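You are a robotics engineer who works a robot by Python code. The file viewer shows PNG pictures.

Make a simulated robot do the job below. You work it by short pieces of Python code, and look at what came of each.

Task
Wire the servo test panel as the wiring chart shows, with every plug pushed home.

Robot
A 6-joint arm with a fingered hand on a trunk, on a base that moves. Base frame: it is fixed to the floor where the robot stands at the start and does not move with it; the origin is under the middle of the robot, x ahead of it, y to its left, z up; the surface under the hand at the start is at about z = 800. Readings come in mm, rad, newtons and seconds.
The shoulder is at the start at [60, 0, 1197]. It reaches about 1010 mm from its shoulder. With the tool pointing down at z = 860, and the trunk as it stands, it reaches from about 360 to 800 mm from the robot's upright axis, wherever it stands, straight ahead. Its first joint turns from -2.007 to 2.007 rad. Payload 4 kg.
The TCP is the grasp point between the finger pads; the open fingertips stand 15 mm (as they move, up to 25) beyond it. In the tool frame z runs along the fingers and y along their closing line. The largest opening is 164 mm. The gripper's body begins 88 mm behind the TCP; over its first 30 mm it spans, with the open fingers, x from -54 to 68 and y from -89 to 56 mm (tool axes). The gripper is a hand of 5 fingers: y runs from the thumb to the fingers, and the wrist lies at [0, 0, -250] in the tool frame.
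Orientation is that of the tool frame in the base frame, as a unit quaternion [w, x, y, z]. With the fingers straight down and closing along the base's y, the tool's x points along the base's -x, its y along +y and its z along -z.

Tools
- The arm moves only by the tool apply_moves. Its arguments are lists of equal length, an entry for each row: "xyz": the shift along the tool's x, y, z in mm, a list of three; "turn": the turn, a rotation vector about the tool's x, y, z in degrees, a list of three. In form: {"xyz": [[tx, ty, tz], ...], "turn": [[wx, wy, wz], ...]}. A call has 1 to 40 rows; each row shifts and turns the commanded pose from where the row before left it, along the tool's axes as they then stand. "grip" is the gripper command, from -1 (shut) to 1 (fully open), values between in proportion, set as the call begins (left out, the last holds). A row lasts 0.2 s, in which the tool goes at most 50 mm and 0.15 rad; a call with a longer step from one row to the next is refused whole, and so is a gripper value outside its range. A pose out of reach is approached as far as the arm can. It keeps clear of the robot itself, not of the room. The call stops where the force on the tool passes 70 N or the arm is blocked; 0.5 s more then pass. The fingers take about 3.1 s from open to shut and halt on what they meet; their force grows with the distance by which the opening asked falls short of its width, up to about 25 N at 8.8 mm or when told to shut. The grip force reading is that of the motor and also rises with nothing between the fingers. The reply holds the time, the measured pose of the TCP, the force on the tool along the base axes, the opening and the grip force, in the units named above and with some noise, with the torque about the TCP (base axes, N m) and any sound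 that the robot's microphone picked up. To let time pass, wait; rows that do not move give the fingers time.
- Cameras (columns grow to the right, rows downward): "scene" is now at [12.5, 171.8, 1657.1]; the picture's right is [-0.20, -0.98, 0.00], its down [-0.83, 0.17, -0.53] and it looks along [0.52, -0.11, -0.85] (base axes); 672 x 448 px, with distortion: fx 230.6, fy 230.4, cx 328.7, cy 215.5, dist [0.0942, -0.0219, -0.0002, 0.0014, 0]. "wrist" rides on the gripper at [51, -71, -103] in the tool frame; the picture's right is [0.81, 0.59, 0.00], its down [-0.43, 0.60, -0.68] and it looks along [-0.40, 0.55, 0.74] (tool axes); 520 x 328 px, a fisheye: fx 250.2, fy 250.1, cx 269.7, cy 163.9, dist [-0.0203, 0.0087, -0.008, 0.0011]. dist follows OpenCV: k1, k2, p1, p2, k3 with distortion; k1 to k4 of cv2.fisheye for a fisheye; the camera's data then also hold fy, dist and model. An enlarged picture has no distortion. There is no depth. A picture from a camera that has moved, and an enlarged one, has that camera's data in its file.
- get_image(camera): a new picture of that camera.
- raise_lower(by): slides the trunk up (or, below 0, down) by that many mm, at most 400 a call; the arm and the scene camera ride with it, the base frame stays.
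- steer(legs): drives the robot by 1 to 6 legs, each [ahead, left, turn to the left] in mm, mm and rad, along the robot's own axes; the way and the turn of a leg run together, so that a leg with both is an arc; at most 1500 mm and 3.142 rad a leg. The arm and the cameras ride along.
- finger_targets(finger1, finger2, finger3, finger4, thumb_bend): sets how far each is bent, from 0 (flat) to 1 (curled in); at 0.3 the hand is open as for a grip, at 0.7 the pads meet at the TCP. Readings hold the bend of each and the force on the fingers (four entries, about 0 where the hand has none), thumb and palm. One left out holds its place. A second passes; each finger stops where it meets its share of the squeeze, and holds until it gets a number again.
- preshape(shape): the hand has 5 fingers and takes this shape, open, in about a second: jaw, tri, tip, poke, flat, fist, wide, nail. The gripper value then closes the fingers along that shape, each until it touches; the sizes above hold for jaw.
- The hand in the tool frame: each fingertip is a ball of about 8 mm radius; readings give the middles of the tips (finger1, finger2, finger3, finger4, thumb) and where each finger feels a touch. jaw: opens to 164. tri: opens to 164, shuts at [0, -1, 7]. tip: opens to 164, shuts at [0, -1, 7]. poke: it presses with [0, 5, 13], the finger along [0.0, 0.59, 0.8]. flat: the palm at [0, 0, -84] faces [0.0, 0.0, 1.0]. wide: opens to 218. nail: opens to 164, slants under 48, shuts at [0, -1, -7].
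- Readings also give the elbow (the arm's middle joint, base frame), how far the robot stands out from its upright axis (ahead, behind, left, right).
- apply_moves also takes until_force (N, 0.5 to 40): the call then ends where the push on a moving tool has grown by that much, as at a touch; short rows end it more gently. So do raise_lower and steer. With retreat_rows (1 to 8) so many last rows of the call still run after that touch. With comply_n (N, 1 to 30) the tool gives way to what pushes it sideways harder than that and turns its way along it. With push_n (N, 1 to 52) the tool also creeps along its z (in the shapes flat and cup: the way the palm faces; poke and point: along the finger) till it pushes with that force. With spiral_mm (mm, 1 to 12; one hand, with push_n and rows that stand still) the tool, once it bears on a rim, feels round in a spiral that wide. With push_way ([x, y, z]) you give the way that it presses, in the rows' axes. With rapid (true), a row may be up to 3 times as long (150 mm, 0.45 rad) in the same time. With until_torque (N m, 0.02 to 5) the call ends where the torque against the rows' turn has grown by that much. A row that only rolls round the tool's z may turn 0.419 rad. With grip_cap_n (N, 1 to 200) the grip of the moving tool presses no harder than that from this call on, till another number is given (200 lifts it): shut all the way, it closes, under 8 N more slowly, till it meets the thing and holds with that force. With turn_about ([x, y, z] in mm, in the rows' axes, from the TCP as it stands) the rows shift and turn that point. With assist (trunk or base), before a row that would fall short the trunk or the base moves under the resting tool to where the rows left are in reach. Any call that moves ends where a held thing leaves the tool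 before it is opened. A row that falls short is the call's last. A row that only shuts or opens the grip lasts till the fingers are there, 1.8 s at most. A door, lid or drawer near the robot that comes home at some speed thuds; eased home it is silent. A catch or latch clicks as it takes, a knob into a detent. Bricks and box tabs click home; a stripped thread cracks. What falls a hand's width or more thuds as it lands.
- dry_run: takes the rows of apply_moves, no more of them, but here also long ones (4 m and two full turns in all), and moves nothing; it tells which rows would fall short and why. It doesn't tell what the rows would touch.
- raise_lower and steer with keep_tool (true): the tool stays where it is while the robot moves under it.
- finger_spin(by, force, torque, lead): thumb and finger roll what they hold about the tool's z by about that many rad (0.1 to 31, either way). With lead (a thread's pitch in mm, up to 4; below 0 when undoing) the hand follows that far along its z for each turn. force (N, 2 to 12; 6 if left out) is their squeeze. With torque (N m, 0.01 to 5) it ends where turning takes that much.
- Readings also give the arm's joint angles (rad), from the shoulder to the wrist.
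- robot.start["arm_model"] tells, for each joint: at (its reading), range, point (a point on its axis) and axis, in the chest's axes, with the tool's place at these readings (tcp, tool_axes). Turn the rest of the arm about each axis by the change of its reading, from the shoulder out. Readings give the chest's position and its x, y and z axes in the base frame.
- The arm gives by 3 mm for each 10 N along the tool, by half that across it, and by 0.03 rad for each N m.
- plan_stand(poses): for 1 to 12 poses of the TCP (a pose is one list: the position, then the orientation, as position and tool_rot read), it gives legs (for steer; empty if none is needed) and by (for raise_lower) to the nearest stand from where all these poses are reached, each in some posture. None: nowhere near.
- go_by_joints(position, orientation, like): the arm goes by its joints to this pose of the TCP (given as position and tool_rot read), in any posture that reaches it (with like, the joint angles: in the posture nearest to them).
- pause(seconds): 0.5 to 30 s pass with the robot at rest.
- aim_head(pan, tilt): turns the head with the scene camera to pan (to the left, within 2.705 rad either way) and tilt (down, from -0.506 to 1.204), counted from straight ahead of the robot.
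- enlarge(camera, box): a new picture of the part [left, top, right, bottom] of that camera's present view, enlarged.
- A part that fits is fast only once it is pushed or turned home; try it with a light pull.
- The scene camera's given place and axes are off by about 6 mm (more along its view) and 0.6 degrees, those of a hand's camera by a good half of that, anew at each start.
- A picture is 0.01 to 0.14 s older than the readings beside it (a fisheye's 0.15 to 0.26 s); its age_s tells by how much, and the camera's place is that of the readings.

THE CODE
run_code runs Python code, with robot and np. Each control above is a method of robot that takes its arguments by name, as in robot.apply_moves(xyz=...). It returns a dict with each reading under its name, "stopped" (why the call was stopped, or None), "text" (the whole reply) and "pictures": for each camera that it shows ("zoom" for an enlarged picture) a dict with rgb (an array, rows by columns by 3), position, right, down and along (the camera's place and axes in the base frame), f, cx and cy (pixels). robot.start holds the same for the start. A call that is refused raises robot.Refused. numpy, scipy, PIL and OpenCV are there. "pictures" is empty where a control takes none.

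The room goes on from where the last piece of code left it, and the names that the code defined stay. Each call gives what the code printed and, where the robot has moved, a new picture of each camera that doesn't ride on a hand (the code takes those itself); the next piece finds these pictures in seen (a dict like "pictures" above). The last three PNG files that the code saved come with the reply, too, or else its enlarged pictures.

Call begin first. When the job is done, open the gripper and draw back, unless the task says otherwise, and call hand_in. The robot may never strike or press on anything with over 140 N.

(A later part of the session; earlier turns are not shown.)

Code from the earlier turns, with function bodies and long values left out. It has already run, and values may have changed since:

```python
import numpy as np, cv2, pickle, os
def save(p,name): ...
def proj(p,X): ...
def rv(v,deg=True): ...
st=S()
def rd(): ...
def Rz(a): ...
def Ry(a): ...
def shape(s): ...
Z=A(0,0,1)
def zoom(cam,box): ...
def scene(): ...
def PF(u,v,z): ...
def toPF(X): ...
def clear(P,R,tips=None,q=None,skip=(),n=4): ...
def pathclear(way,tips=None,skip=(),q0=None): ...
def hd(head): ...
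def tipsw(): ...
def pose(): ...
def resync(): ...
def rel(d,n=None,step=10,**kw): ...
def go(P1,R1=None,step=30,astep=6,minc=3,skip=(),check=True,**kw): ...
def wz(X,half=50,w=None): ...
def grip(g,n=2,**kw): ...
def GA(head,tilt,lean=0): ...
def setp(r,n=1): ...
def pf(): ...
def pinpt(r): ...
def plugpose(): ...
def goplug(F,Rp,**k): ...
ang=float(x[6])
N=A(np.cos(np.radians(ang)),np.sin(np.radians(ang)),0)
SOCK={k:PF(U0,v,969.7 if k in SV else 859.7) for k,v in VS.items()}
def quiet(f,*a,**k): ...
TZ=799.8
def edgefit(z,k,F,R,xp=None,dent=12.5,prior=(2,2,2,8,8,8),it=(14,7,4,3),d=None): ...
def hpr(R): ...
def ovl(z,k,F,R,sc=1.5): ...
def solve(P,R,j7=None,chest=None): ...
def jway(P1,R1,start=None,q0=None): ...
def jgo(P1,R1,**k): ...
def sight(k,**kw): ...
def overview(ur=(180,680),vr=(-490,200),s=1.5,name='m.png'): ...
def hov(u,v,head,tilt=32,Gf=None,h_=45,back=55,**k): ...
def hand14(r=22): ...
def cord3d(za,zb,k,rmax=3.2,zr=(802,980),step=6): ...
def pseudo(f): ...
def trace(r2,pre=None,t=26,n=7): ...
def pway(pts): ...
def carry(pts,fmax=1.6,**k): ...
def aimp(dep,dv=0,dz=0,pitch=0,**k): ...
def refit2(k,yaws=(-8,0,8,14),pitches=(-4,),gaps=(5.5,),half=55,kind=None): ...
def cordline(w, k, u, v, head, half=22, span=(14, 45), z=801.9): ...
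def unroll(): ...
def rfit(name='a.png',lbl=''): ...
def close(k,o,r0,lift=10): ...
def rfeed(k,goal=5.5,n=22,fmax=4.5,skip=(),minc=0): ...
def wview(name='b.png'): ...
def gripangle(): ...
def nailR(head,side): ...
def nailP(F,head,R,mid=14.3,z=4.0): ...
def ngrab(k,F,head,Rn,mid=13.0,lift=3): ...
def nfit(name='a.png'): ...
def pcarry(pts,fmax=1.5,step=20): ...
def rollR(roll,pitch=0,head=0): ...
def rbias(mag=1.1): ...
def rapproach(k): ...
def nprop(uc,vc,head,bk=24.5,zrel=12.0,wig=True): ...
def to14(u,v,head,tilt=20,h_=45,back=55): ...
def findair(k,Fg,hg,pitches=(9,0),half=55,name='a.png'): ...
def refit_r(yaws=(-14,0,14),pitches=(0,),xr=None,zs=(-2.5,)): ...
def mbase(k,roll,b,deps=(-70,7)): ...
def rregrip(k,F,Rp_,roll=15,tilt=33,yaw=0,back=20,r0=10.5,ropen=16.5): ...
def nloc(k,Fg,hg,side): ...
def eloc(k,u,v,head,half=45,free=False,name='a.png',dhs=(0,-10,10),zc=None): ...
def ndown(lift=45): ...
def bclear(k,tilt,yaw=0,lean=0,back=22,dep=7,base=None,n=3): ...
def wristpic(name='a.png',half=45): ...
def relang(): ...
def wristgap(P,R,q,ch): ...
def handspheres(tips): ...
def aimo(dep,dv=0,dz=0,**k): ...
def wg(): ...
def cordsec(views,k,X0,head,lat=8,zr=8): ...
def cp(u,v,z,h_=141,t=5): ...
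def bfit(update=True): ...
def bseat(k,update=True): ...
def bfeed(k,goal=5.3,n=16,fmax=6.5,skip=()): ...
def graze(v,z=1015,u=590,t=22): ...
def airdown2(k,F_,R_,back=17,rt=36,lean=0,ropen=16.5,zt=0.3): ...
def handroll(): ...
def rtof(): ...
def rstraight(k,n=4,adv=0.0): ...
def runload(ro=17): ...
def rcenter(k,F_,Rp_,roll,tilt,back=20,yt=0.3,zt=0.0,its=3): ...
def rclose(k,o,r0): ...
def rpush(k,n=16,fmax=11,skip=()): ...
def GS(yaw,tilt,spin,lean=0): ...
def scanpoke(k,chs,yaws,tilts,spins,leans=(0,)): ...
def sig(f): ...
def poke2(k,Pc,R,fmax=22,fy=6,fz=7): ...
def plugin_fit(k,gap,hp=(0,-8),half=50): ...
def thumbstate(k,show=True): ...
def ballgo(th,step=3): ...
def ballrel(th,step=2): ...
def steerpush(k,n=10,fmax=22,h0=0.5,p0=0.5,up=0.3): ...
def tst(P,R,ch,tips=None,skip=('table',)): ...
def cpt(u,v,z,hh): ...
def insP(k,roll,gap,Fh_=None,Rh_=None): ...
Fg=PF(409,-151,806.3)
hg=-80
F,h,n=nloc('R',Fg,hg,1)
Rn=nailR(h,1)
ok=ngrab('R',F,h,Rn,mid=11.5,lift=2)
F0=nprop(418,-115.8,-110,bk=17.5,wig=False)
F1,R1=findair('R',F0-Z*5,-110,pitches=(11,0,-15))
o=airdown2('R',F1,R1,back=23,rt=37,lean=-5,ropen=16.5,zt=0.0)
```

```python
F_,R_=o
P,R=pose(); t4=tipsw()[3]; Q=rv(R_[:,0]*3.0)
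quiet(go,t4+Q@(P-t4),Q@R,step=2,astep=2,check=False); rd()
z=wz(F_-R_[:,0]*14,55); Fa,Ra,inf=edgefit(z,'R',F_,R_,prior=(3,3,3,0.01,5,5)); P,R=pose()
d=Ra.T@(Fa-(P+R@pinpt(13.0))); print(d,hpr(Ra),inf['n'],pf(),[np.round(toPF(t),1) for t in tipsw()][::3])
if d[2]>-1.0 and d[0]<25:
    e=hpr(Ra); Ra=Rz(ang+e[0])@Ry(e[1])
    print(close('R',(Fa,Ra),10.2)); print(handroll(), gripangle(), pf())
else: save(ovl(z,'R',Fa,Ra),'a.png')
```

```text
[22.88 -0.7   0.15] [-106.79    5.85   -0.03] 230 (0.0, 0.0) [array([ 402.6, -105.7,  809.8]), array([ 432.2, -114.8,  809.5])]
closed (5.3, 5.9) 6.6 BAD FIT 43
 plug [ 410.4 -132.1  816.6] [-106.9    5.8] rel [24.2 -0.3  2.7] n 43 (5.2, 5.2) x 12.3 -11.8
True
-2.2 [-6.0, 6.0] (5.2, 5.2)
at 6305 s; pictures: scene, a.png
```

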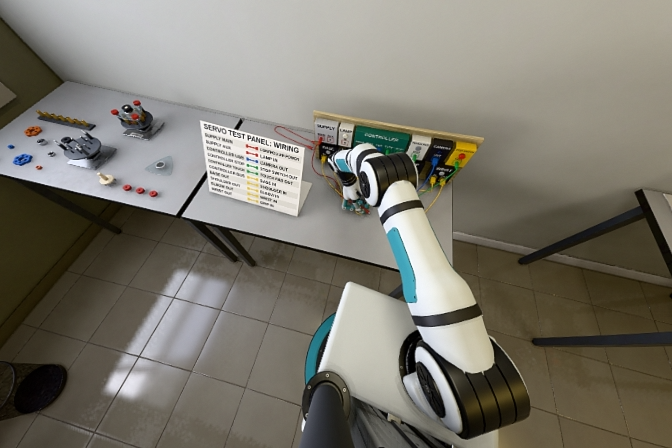

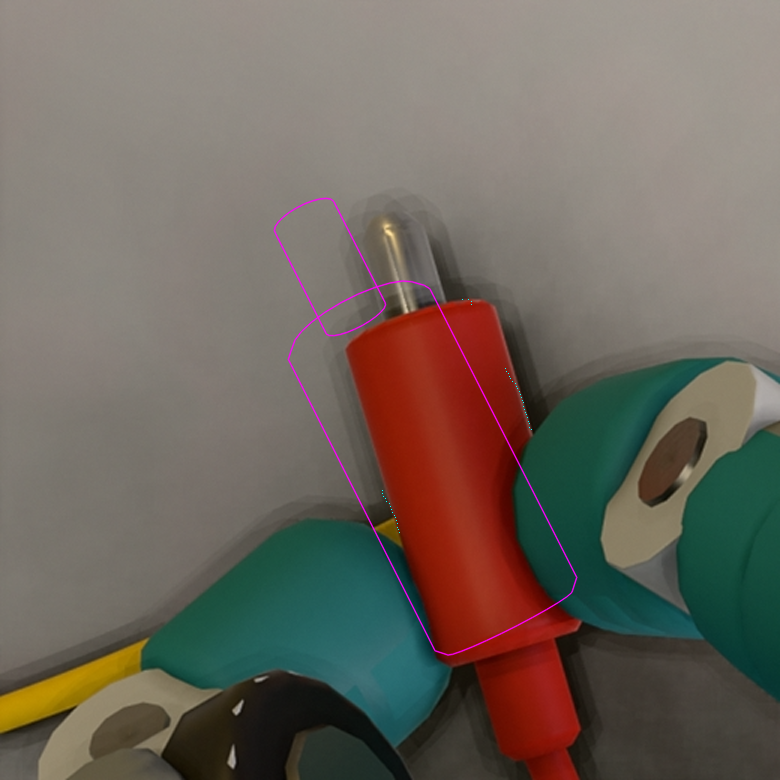

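```python
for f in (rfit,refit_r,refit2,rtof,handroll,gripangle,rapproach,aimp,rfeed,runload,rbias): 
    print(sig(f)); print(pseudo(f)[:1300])
def refitall(half=55):
    F,Rp=plugpose(); P,R=pose(); G=P+R@pinpt(12.3)
    z=wz(F-Rp[:,0]*12,half); out=[]
    e=hpr(Rp); bk=(F-G)@Rp[:,0]
    for dh in (0,-10,10):
        for dp in (0,-15,15,-28):
            R0=Rz(ang+e[0]+dh)@Ry(e[1]+dp); F0=G+R0[:,0]*bk
            F1,R1,inf=edgefit(z,st.k,F0,R0,prior=(4,2,2,0.01,8,8),it=(24,14,7,4,3))
            out.append((inf['n']-1000*inf['rms'],len(out),F1,R1,inf))
    out.sort(reverse=True,key=lambda o:o[0])
    for o in out[:3]: print(round(o[0]),np.round(hpr(o[3])[:2],1),np.round(o[3].T@(o[2]-G),1),o[4]['n'],round(o[4]['rms'],3))
    _,_,F1,R1,inf=out[0]; e=hpr(R1); R1=Rz(ang+e[0])@Ry(e[1])
    save(ovl(z,st.k,F1,R1),'a.png'); return F1,R1
o2=refitall()
```

```text
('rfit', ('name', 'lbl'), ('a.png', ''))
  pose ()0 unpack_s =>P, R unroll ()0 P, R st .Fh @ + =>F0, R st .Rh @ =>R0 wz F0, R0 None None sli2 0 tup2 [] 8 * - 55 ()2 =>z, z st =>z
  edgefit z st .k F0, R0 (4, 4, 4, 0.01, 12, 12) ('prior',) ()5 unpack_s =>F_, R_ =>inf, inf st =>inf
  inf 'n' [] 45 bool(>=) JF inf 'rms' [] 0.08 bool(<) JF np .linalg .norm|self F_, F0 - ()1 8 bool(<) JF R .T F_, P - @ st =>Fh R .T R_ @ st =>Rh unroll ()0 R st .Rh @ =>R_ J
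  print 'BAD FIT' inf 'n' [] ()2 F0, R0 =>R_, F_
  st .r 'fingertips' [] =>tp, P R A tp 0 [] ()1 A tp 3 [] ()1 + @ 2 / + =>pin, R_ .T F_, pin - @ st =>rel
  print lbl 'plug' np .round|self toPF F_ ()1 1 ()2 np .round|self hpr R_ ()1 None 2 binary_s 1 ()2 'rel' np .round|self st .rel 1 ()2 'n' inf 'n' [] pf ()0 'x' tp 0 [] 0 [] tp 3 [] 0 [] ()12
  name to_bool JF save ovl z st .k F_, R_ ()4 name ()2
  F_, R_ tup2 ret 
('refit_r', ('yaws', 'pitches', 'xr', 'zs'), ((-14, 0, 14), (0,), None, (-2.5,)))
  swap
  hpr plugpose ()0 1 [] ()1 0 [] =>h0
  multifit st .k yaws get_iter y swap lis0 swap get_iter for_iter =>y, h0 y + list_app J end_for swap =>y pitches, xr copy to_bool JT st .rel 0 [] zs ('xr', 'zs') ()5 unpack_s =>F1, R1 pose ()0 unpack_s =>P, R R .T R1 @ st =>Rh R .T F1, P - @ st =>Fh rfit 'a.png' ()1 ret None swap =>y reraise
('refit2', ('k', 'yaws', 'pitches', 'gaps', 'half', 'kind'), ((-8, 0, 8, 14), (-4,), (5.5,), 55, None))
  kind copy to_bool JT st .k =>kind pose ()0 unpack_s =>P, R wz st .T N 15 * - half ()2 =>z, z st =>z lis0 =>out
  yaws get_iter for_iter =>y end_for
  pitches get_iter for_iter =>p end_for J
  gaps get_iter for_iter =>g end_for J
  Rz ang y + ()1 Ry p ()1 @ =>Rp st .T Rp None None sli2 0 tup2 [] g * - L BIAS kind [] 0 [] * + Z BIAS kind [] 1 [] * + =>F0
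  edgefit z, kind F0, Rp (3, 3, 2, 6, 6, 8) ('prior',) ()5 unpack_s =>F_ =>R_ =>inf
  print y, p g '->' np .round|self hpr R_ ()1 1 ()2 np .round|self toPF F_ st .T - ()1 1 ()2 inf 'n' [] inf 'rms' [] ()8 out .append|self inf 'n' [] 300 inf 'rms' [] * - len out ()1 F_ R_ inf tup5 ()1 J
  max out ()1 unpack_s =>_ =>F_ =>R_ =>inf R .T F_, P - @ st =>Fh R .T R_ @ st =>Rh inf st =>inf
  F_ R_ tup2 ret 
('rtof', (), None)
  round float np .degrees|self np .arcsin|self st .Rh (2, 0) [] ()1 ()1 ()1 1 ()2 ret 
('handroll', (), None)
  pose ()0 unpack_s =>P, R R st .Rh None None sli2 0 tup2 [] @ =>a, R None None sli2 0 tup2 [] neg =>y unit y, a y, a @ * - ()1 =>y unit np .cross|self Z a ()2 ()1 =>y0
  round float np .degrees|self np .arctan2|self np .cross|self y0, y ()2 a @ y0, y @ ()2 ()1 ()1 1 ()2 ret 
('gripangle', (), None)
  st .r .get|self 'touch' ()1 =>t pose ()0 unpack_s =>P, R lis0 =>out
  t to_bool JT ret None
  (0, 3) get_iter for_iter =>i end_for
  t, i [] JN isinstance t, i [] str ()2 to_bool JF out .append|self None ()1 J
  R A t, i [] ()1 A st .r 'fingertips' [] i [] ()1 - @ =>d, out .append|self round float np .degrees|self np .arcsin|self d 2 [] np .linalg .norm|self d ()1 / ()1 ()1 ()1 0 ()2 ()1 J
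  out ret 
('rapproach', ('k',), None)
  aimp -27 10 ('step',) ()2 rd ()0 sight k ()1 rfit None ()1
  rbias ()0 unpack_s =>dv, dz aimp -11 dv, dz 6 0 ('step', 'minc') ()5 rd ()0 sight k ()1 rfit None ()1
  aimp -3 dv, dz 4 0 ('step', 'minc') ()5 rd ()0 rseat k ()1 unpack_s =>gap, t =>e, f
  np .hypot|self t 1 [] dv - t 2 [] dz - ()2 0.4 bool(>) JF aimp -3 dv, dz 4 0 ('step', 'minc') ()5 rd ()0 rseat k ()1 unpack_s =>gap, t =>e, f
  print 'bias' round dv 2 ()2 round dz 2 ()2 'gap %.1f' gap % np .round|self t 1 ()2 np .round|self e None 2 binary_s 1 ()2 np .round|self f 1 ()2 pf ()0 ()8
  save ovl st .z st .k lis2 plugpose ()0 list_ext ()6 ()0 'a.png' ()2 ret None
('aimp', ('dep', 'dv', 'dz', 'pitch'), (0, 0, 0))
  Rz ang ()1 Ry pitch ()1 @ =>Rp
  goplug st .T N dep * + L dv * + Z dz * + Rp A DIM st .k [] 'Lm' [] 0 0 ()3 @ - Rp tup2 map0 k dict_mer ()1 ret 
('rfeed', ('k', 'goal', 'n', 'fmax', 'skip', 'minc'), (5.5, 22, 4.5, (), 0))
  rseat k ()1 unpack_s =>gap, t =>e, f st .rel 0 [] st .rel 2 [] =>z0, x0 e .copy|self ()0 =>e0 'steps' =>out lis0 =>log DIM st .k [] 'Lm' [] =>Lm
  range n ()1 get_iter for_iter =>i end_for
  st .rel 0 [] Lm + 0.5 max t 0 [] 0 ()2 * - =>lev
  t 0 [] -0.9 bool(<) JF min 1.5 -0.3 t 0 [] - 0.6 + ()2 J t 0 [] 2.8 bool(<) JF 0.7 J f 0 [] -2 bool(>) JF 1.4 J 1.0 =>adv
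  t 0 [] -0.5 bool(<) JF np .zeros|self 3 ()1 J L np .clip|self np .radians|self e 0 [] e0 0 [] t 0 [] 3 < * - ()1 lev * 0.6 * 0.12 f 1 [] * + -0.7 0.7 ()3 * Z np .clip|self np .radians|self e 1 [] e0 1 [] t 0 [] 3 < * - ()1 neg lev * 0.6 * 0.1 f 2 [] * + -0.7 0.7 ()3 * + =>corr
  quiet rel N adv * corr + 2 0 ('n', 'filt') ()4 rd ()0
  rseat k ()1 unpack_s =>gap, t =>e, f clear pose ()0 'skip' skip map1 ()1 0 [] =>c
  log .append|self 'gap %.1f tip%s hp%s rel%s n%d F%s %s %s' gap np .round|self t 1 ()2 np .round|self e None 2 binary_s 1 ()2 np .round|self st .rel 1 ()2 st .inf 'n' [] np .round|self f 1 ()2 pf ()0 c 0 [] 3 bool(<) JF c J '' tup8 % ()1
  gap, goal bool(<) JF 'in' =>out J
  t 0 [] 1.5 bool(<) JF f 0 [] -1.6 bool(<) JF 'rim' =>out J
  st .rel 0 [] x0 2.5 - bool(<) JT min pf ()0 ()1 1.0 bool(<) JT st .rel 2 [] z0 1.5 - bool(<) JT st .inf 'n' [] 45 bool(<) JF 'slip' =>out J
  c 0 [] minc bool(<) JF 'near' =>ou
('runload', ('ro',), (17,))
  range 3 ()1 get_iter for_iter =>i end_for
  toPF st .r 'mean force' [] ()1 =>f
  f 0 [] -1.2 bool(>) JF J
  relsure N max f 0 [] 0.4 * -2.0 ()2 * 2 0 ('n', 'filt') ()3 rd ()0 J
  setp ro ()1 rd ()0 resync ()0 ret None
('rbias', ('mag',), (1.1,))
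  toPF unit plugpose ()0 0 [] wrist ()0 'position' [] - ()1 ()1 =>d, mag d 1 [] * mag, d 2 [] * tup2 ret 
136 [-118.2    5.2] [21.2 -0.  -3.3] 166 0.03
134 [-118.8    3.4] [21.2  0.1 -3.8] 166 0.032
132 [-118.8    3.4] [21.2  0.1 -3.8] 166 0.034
at 6305 s; pictures: a.png
```

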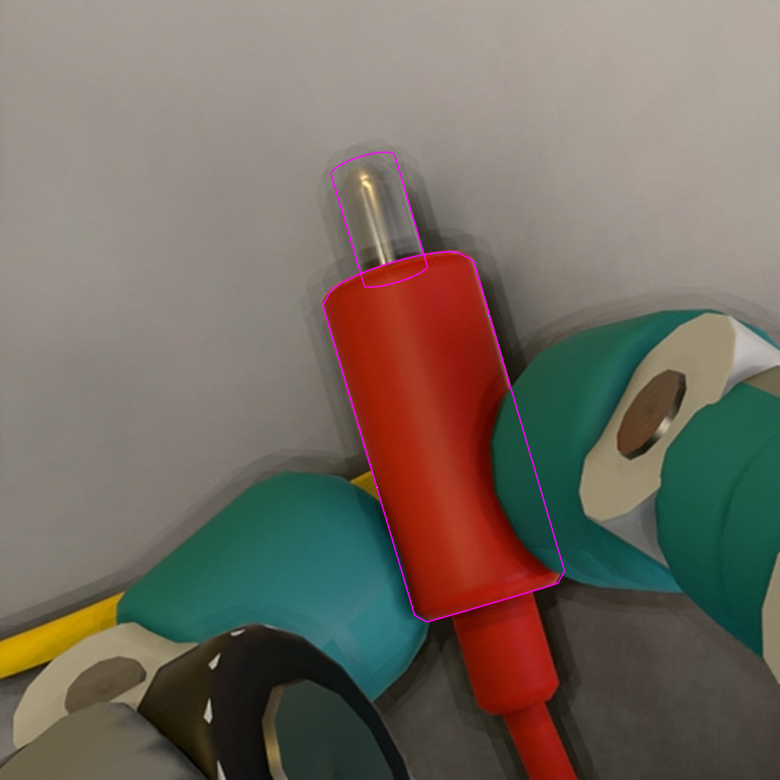

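```python
P,R=pose(); st.Fh=R.T@(o2[0]-P); st.Rh=R.T@o2[1]
rfit(None)
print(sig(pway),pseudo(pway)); print(pseudo(unroll))
for roll in (-15,-20,-25,-30):
    P_,R_=insP('POWER',roll,3.5); m,q=solve(P_,R_)
    print(roll,round(m,2),clear(P_,R_,None,q,(),3))
goplug(plugpose()[0]+Z*50,plugpose()[1],step=8); rd(); rfit(); print(gripangle(),rtof(),handroll())
```

```text
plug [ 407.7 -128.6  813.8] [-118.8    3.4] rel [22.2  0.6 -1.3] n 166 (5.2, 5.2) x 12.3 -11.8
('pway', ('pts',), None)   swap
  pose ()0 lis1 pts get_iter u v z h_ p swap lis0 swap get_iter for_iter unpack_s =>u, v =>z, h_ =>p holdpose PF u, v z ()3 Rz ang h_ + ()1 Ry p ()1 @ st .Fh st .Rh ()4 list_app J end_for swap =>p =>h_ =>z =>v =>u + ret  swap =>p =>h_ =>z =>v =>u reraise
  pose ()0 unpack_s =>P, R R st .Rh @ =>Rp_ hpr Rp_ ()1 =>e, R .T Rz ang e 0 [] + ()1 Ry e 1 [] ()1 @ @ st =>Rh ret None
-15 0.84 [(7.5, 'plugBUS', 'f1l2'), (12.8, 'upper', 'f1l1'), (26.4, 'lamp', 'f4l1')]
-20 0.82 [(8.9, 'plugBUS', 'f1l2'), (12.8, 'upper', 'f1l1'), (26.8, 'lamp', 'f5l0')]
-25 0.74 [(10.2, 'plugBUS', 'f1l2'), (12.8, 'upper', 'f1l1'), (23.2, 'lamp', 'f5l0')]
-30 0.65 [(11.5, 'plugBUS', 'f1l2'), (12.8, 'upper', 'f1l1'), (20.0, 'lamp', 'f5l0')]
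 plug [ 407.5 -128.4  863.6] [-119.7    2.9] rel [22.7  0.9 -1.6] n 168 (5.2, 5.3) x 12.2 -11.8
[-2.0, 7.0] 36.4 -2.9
at 6308 s; pictures: scene, a.png
```

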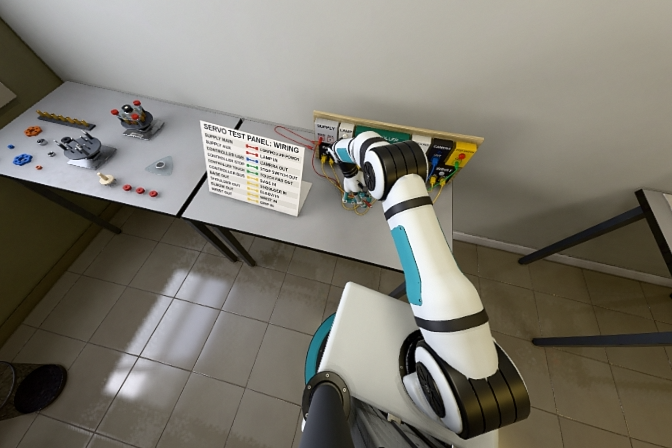

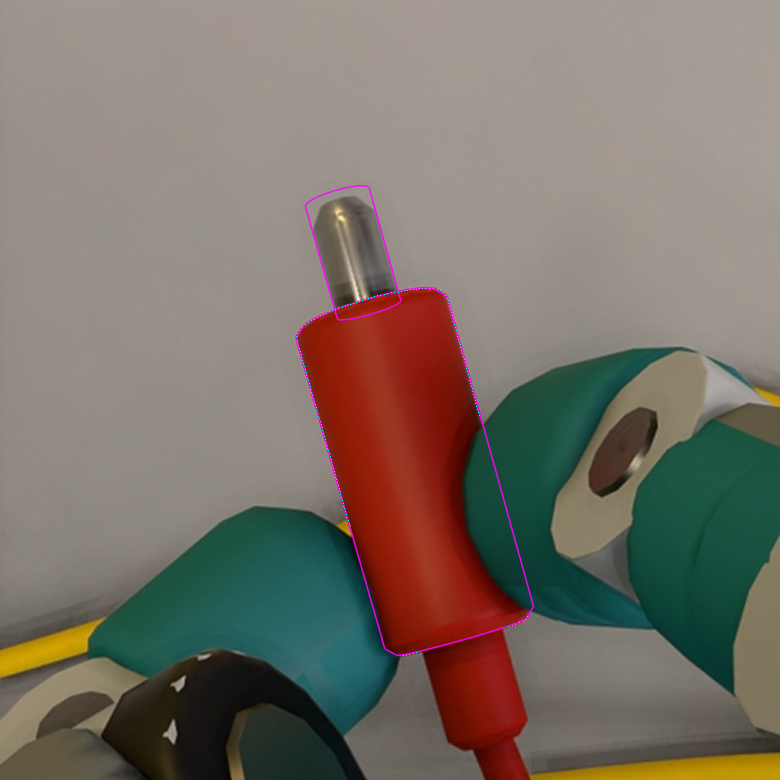

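```python
ok=carry([(425,-110,920,-100,2),(450,-70,955,-55,0),(490,-35,970,-15,0)])
rfit(None)
if ok:
    goplug(SOCK['POWER']-N*70+Z*3,rollR(-20),step=12,astep=4); rd(); rfit(); print(gripangle(),rtof(),handroll())
    st.sk=None; sight('POWER'); wview()
```

```text
(425, -110, 920, -100, 2) F [-0.3 -0.1 -0.3] (5.1, 5.3)
(450, -70, 955, -55, 0) F [ 0.4 -0.1  0. ] (5.2, 5.3)
(490, -35, 970, -15, 0) F [-0.1  0.1 -0.2] (5.2, 5.4)
 plug [489.9 -36.1 970.7] [-19.  -1.] rel [22.8  0.3 -1.6] n 171 (5.2, 5.4) x 11.3 -12.4
 plug [555.2 -25.  972.1] [-0.3  0.2] rel [22.8 -0.2 -1.9] n 172 (5.2, 5.4) x 11.3 -12.4
[-11.0, 16.0] 35.1 -22.8
sight [ 1.6  -0.15  0.74] rms 0.01 LAMP
at 6319 s; pictures: scene, a.png, b.png
```

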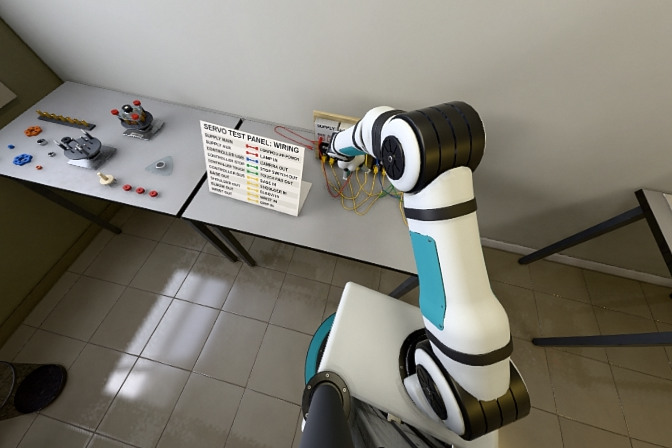

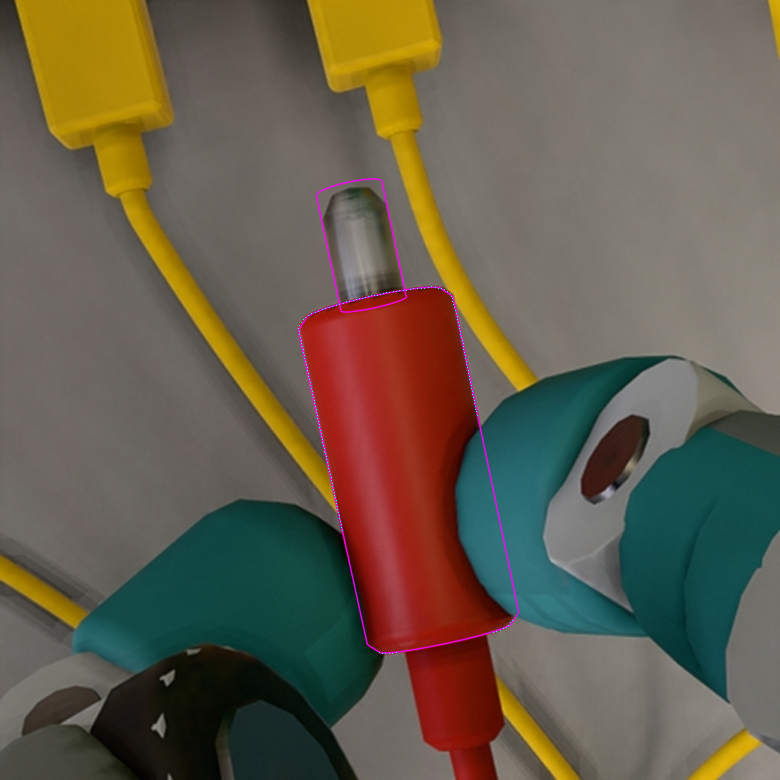

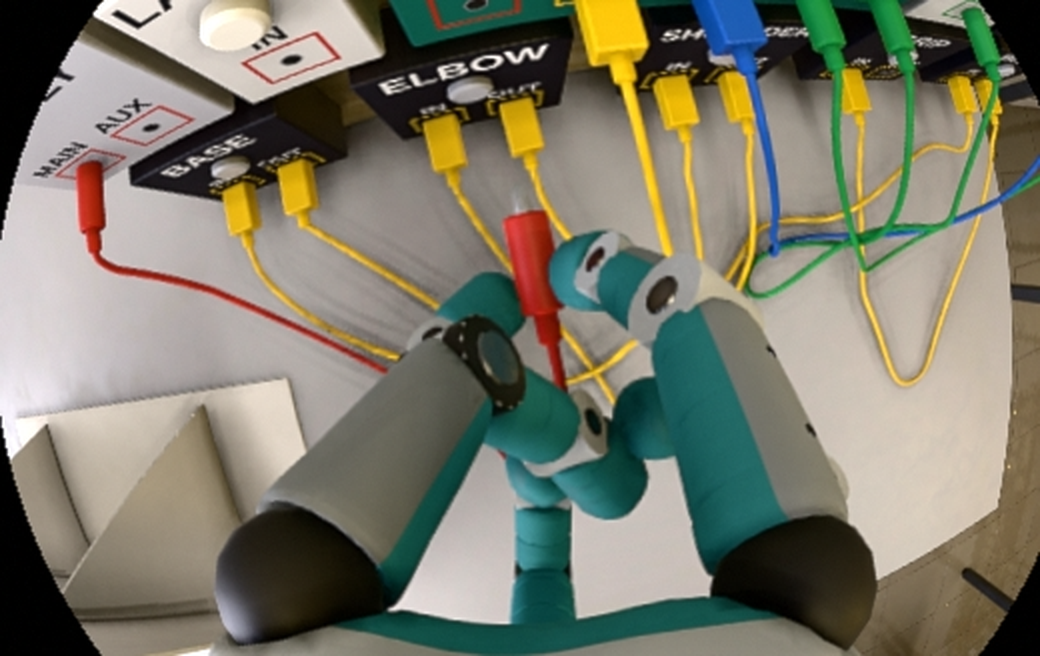

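```python
rapproach('POWER'); print(gripangle(), clear(*pose())[:2])
```

```text
sight [ 0.88 -0.2   0.36] rms 0.08 AUX LAMP POWER
 plug [590.1 -24.9 970.1] [0.  0.7] rel [22.7 -0.2 -1.8] n 169 (5.1, 5.4) x 11.3 -12.4
sight [0.54 0.13 0.54] rms 0.09 AUX LAMP POWER
 plug [605.8 -25.  968.3] [-0.2  0.2] rel [22.8 -0.1 -2.2] n 169 (5.1, 5.3) x 11.3 -12.4
bias -0.02 -1.09 gap 12.3 [-2.8 -0.3 -1. ] [-0.1 -0.2] [-0.1 -0.1 -0.2] (5.2, 5.2)
[-19.0, 17.0] [(9.2, 'plugBUS', 'f1l2'), (19.3, 'upper', 'f1l1')]
at 6324 s; pictures: scene, a.png
```

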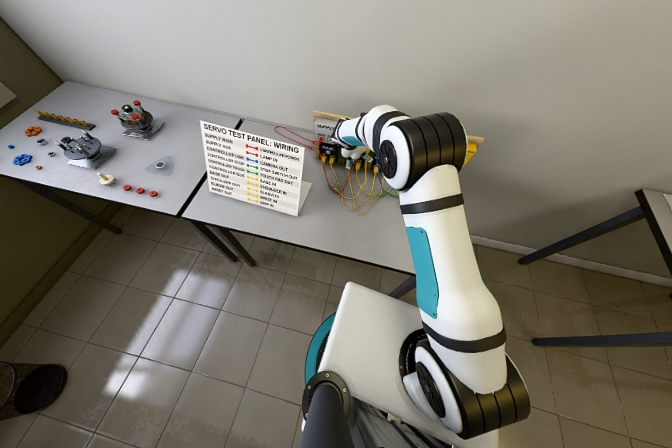

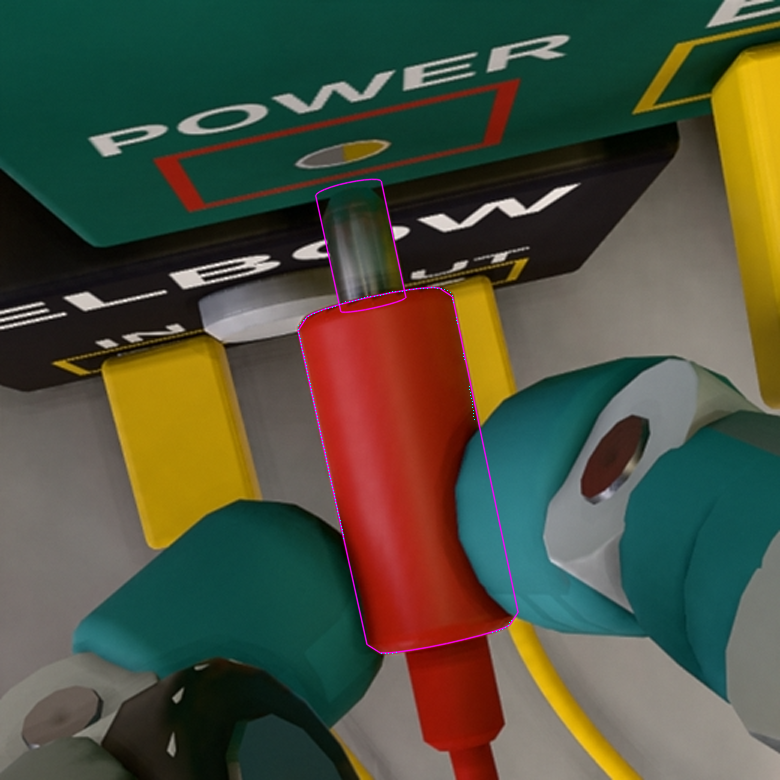

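```python
st.snd=False
out=rfeed('POWER',goal=3.6,fmax=6)
print(out)
```

```text
gap 10.8 tip[-1.3 -0.3 -0.9] hp[-0.1 -0.4] rel[22.8 -0.1 -2.1] n157 F[-0.   0.1  0.2] (5.2, 5.2) 
gap 9.2 tip[ 0.3 -0.3 -0.5] hp[-0.2 -0.8] rel[22.8 -0.2 -2. ] n150 F[ 0.3 -0.3 -0.4] (5.2, 5.3) 
gap 7.6 tip[ 1.9  1.1 -1.7] hp[1.6 1.3] rel[21.   0.2 -5.9] n155 F[-0.3 -0.4  0.1] (1.5, 1.4) 
slip
slip
at 6328 s; pictures: scene, a.png
```

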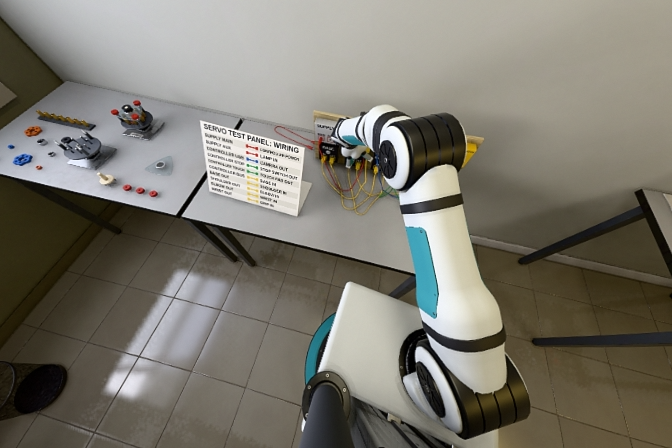

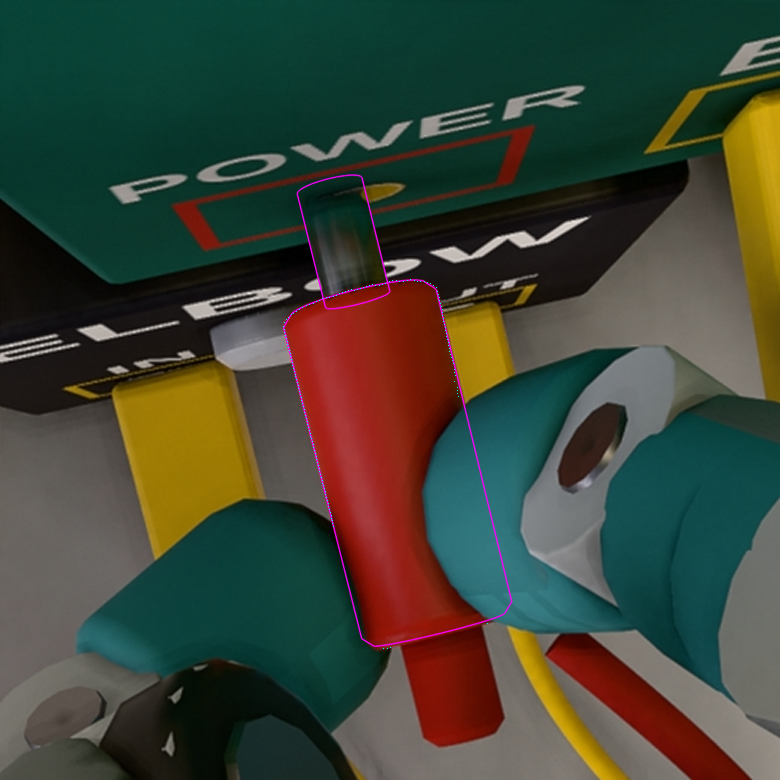

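```python
rd(); print(st.r['text'][:900]); print(pf())
wview('b.png')
z=wz(plugpose()[0]-N*20,80); save(z['rgb'],'a.png')
```

```text
time: 6330.2
position: [589.8, 37.3, 979.0]
tool_rot: [-0.113, 0.823, -0.475, 0.291]
ft_force: [-0.6, 0.4, -0.4]
mean force: [-0.33, 0.06, 0.08]
wrist_torque: [-0.01, -0.01, 0.01]
width: 42.4
grip_force: 0.0
shape: fingers
bend: [0.69, 0.75, 0.76, 0.69, 1.0]
finger forces: [0.1, 0.0, 0.0, 0.0, 0.0, 0.0]
fingertips: [[9.8, -3.4, 6.1], [16.2, 22.2, -32.4], [-15.9, 22.0, -31.1], [-10.1, -2.8, 6.1], [0.7, 28.2, -39.9]]
joint angles: [-0.614, 0.904, 0.0, 1.386, -0.906, 0.548, -2.334]
elbow: [169.7, -133.4, 1416.2]
trunk travel left (down, up): [-759.0, 231.0]
robot x, y, heading: [-137.8, -306.9, -0.0]
stands out: [750.0, 327.0, 422.0, 317.0]
chest position: [-134.2, -302.8, 1230.7]
chest axes: [[1.0, -0.0032, -0.0018], [0.0032, 1.0, -0.0023], [0.0018, 0.0023, 1.0]]
head pan, tilt: [0.351, 1.052]
(0.1, 0.0)
at 6330 s; pictures: scene, b.png, a.png
```

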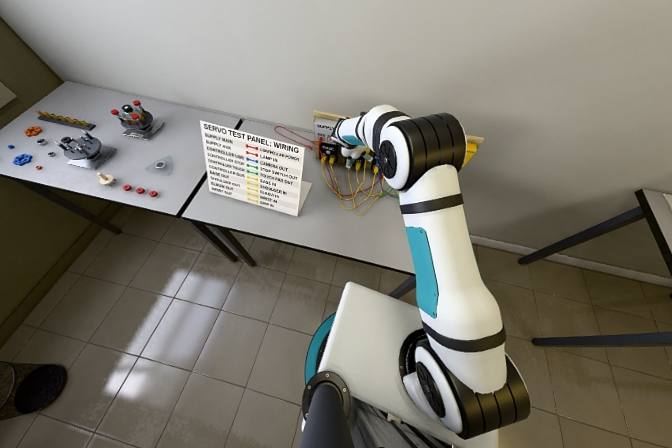

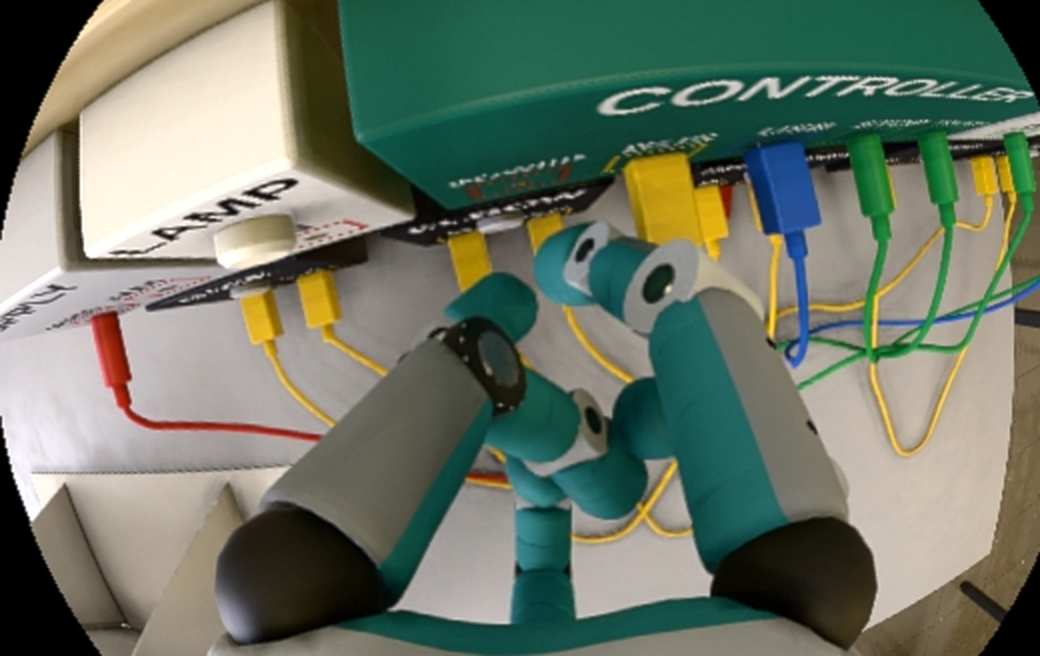

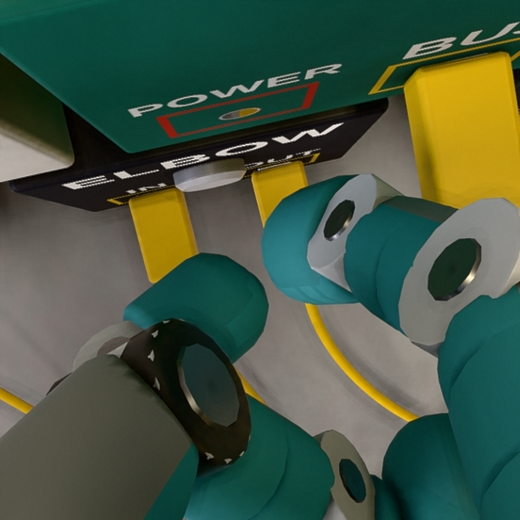

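```python
P,R=pose(); go(P-N*60+Z*40,R,12); setp(17)
jgo(PF(430,-330,1130),GA(-10,30)); rd(); resync()
z=overview((330,720),(-260,200),2.6)
sc=scene(); u,v=proj(sc,PF(600,-100,830))
z2=zoom('scene',[u-35,v-25,u+35,v+25]); save(z2['rgb'],'a.png')
```

```text
at 6336 s; pictures: scene, m.png, a.png
```

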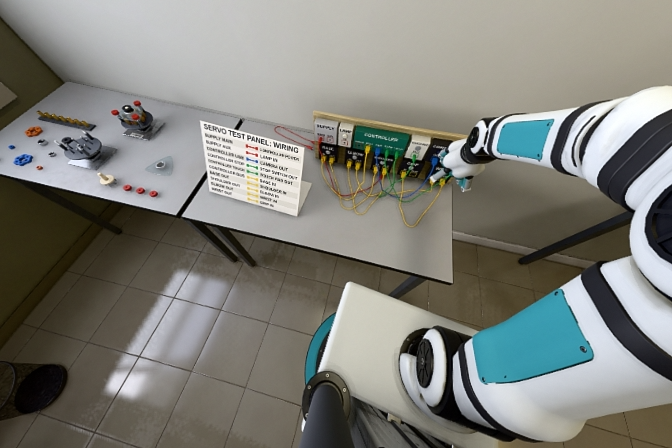

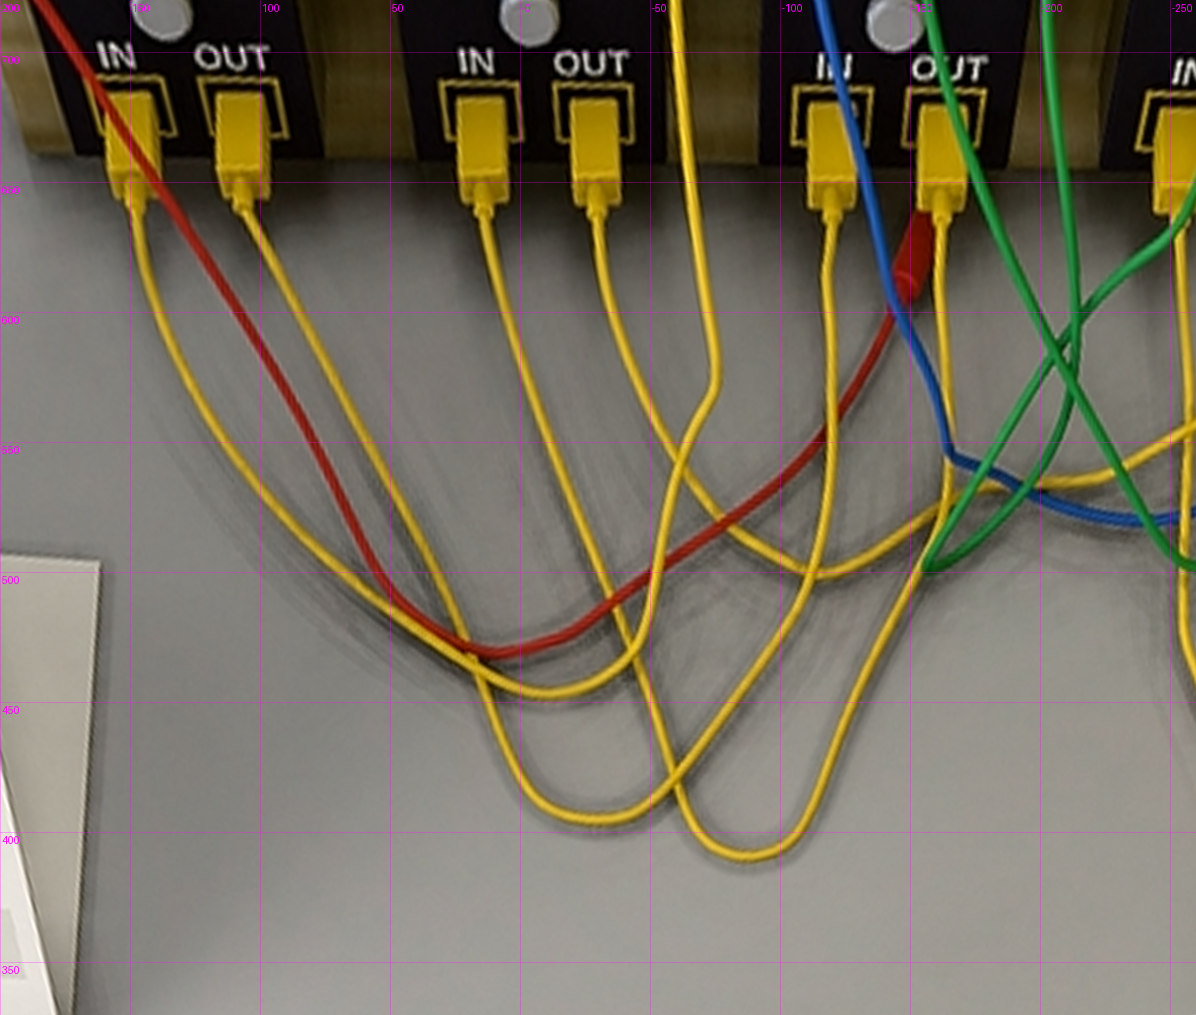

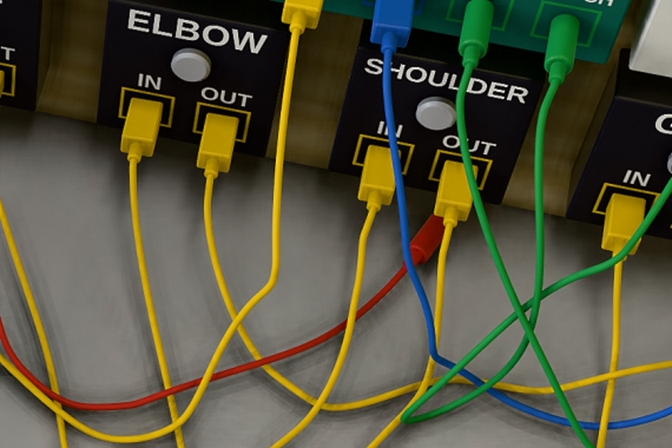

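```python
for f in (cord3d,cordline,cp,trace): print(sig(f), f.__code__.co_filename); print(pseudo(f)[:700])
views=[]
for (u,v) in ((470,-40),(470,50)):
    R=GA(0,22); P=PF(u-60,v,905)-R@pinpt(15)
    jgo(P,R); rd(); resync()
    views.append(wz(PF(500,20,815),150))
save(np.hstack([v_['rgb'] for v_ in views])[:, :1300],'a.png'); wview()
```

```text
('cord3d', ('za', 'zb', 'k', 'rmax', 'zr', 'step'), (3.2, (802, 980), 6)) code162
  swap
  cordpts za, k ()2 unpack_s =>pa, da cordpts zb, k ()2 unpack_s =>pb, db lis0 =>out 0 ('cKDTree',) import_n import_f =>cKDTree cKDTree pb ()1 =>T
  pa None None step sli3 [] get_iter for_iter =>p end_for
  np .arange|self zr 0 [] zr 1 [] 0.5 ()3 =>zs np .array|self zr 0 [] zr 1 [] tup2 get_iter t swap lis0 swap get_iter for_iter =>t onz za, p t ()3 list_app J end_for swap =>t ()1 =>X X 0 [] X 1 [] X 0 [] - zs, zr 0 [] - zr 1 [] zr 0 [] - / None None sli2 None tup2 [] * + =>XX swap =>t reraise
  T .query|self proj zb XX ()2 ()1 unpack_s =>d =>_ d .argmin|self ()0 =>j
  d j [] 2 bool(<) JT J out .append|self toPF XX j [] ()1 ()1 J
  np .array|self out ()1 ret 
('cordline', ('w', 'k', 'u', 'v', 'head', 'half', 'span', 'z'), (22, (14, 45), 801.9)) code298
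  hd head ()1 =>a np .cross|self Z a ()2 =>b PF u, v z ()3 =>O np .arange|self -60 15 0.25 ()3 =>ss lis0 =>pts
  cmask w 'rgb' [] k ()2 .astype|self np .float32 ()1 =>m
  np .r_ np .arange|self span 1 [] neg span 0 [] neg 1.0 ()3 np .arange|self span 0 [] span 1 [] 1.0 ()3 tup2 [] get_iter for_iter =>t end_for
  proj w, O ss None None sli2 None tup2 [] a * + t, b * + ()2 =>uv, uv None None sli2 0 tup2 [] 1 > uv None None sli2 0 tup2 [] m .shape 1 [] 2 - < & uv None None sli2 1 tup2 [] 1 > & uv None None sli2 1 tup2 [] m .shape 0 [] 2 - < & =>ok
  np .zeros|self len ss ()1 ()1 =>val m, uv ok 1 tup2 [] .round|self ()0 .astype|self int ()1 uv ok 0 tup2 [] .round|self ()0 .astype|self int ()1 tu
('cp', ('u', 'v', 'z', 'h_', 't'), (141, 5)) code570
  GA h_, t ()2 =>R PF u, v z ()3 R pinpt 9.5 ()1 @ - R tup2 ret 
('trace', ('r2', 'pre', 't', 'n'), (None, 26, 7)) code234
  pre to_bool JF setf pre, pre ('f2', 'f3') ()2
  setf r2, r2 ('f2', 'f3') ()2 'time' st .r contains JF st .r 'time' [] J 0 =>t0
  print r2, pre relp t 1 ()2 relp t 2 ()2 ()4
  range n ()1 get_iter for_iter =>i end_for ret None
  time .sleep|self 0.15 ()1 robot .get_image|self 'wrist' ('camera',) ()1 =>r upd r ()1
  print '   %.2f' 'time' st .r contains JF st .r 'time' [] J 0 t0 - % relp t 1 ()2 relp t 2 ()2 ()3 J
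at 6342 s; pictures: scene, a.png, b.png
```

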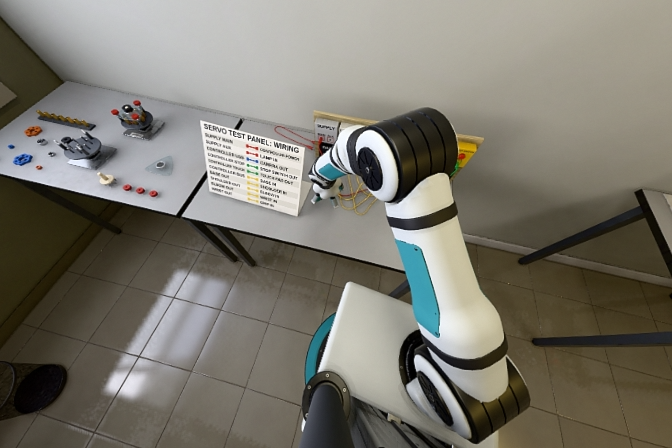

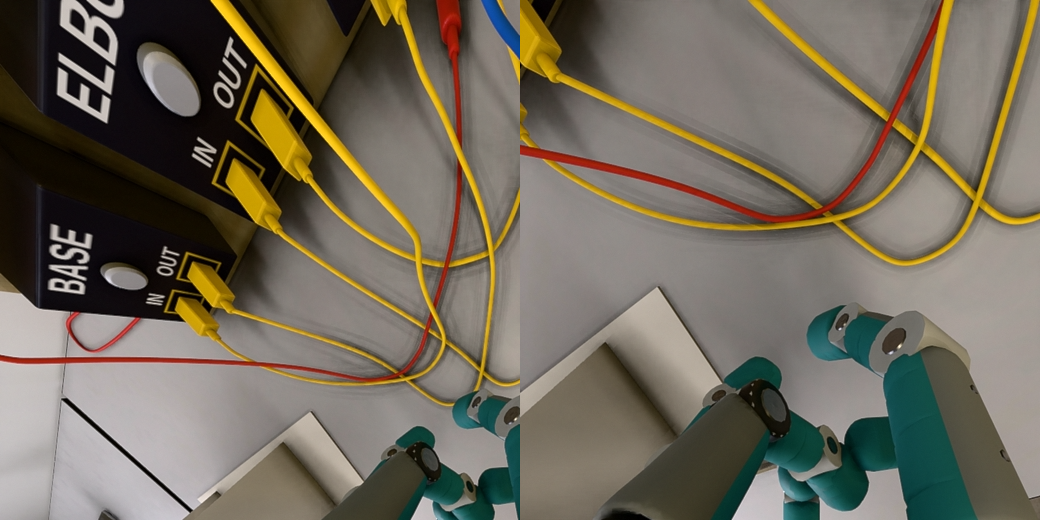

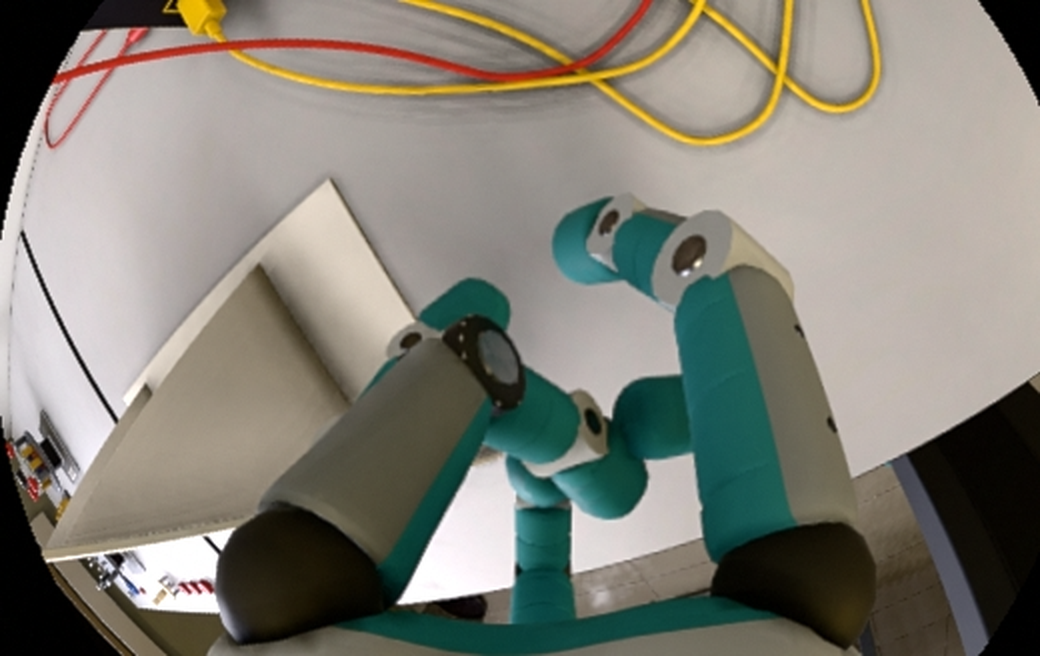

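```python
R=GA(15,55); P=PF(380,10,880)-R@pinpt(15)
print(pathclear(jway(P,R)))
jgo(P,R); rd(); resync()
v3=wz(PF(510,40,845),130); views.append(v3)
save(v3['rgb'],'a.png')
for a_,b_ in ((2,1),(2,0)):
    X=cord3d(views[a_],views[b_],'R',step=14)
    X=X[np.argsort(-X[:,1])]
    print(np.round(X[::2]).astype(int).tolist())
X=cord3d(views[2],views[1],'Y',step=25); X=X[np.argsort(-X[:,1])]; print('Y',np.round(X[(X[:,1]>-50)]).astype(int).tolist())
```

```text
{'q': array([-0.83,  0.89,  0.  ,  2.16, -2.65,  0.88, -0.05]), 'margin': 0.22, 'err': 0.0, 'dq': 0.18, 'clear': (44.0, 'table', 'f2l0')}
[[547, 101, 901], [540, 91, 878], [534, 85, 874], [527, 78, 866], [511, 65, 838], [504, 59, 848], [493, 51, 842], [485, 44, 818], [478, 32, 810], [472, 18, 805], [475, -18, 806], [477, -24, 806], [485, -41, 812], [487, -45, 814], [498, -64, 817]]
[[661, 271, 848], [675, 223, 852], [598, 174, 889], [589, 158, 892], [571, 134, 884], [567, 123, 924], [556, 109, 906], [545, 97, 886], [537, 87, 877], [535, 85, 870], [524, 75, 858], [512, 64, 842], [506, 60, 838], [490, 48, 822], [484, 41, 810], [476, 25, 806], [476, -15, 802], [477, -21, 804], [480, -29, 806], [488, -43, 811], [491, -51, 814]]
Y [[581, 147, 808], [564, 124, 854], [555, 121, 847], [544, 115, 844], [538, 111, 838], [519, 96, 828], [503, 79, 823], [572, 77, 850], [493, 66, 819], [545, 59, 836], [483, 55, 912], [474, 45, 922], [478, 41, 812], [496, 26, 821], [480, 22, 934], [454, 19, 930], [446, 8, 946], [453, 6, 940], [445, 4, 838], [454, 3, 860], [515, -8, 894], [442, -8, 941], [441, -9, 952], [419, -10, 846], [443, -12, 940], [424, -12, 952], [540, -14, 833], [443, -15, 938], [443, -15, 941], [416, -20, 876], [439, -21, 952], [425, -21, 948], [441, -24, 938], [507, -27, 830], [458, -28, 802], [416, -30, 872], [498, -34,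 814], [460, -35, 804], [488, -38, 813], [462, -40, 806], [476, -45, 805], [474, -46, 909], [448, -49, 924], [448, -50, 920]]
at 6345 s; pictures: scene, a.png
```

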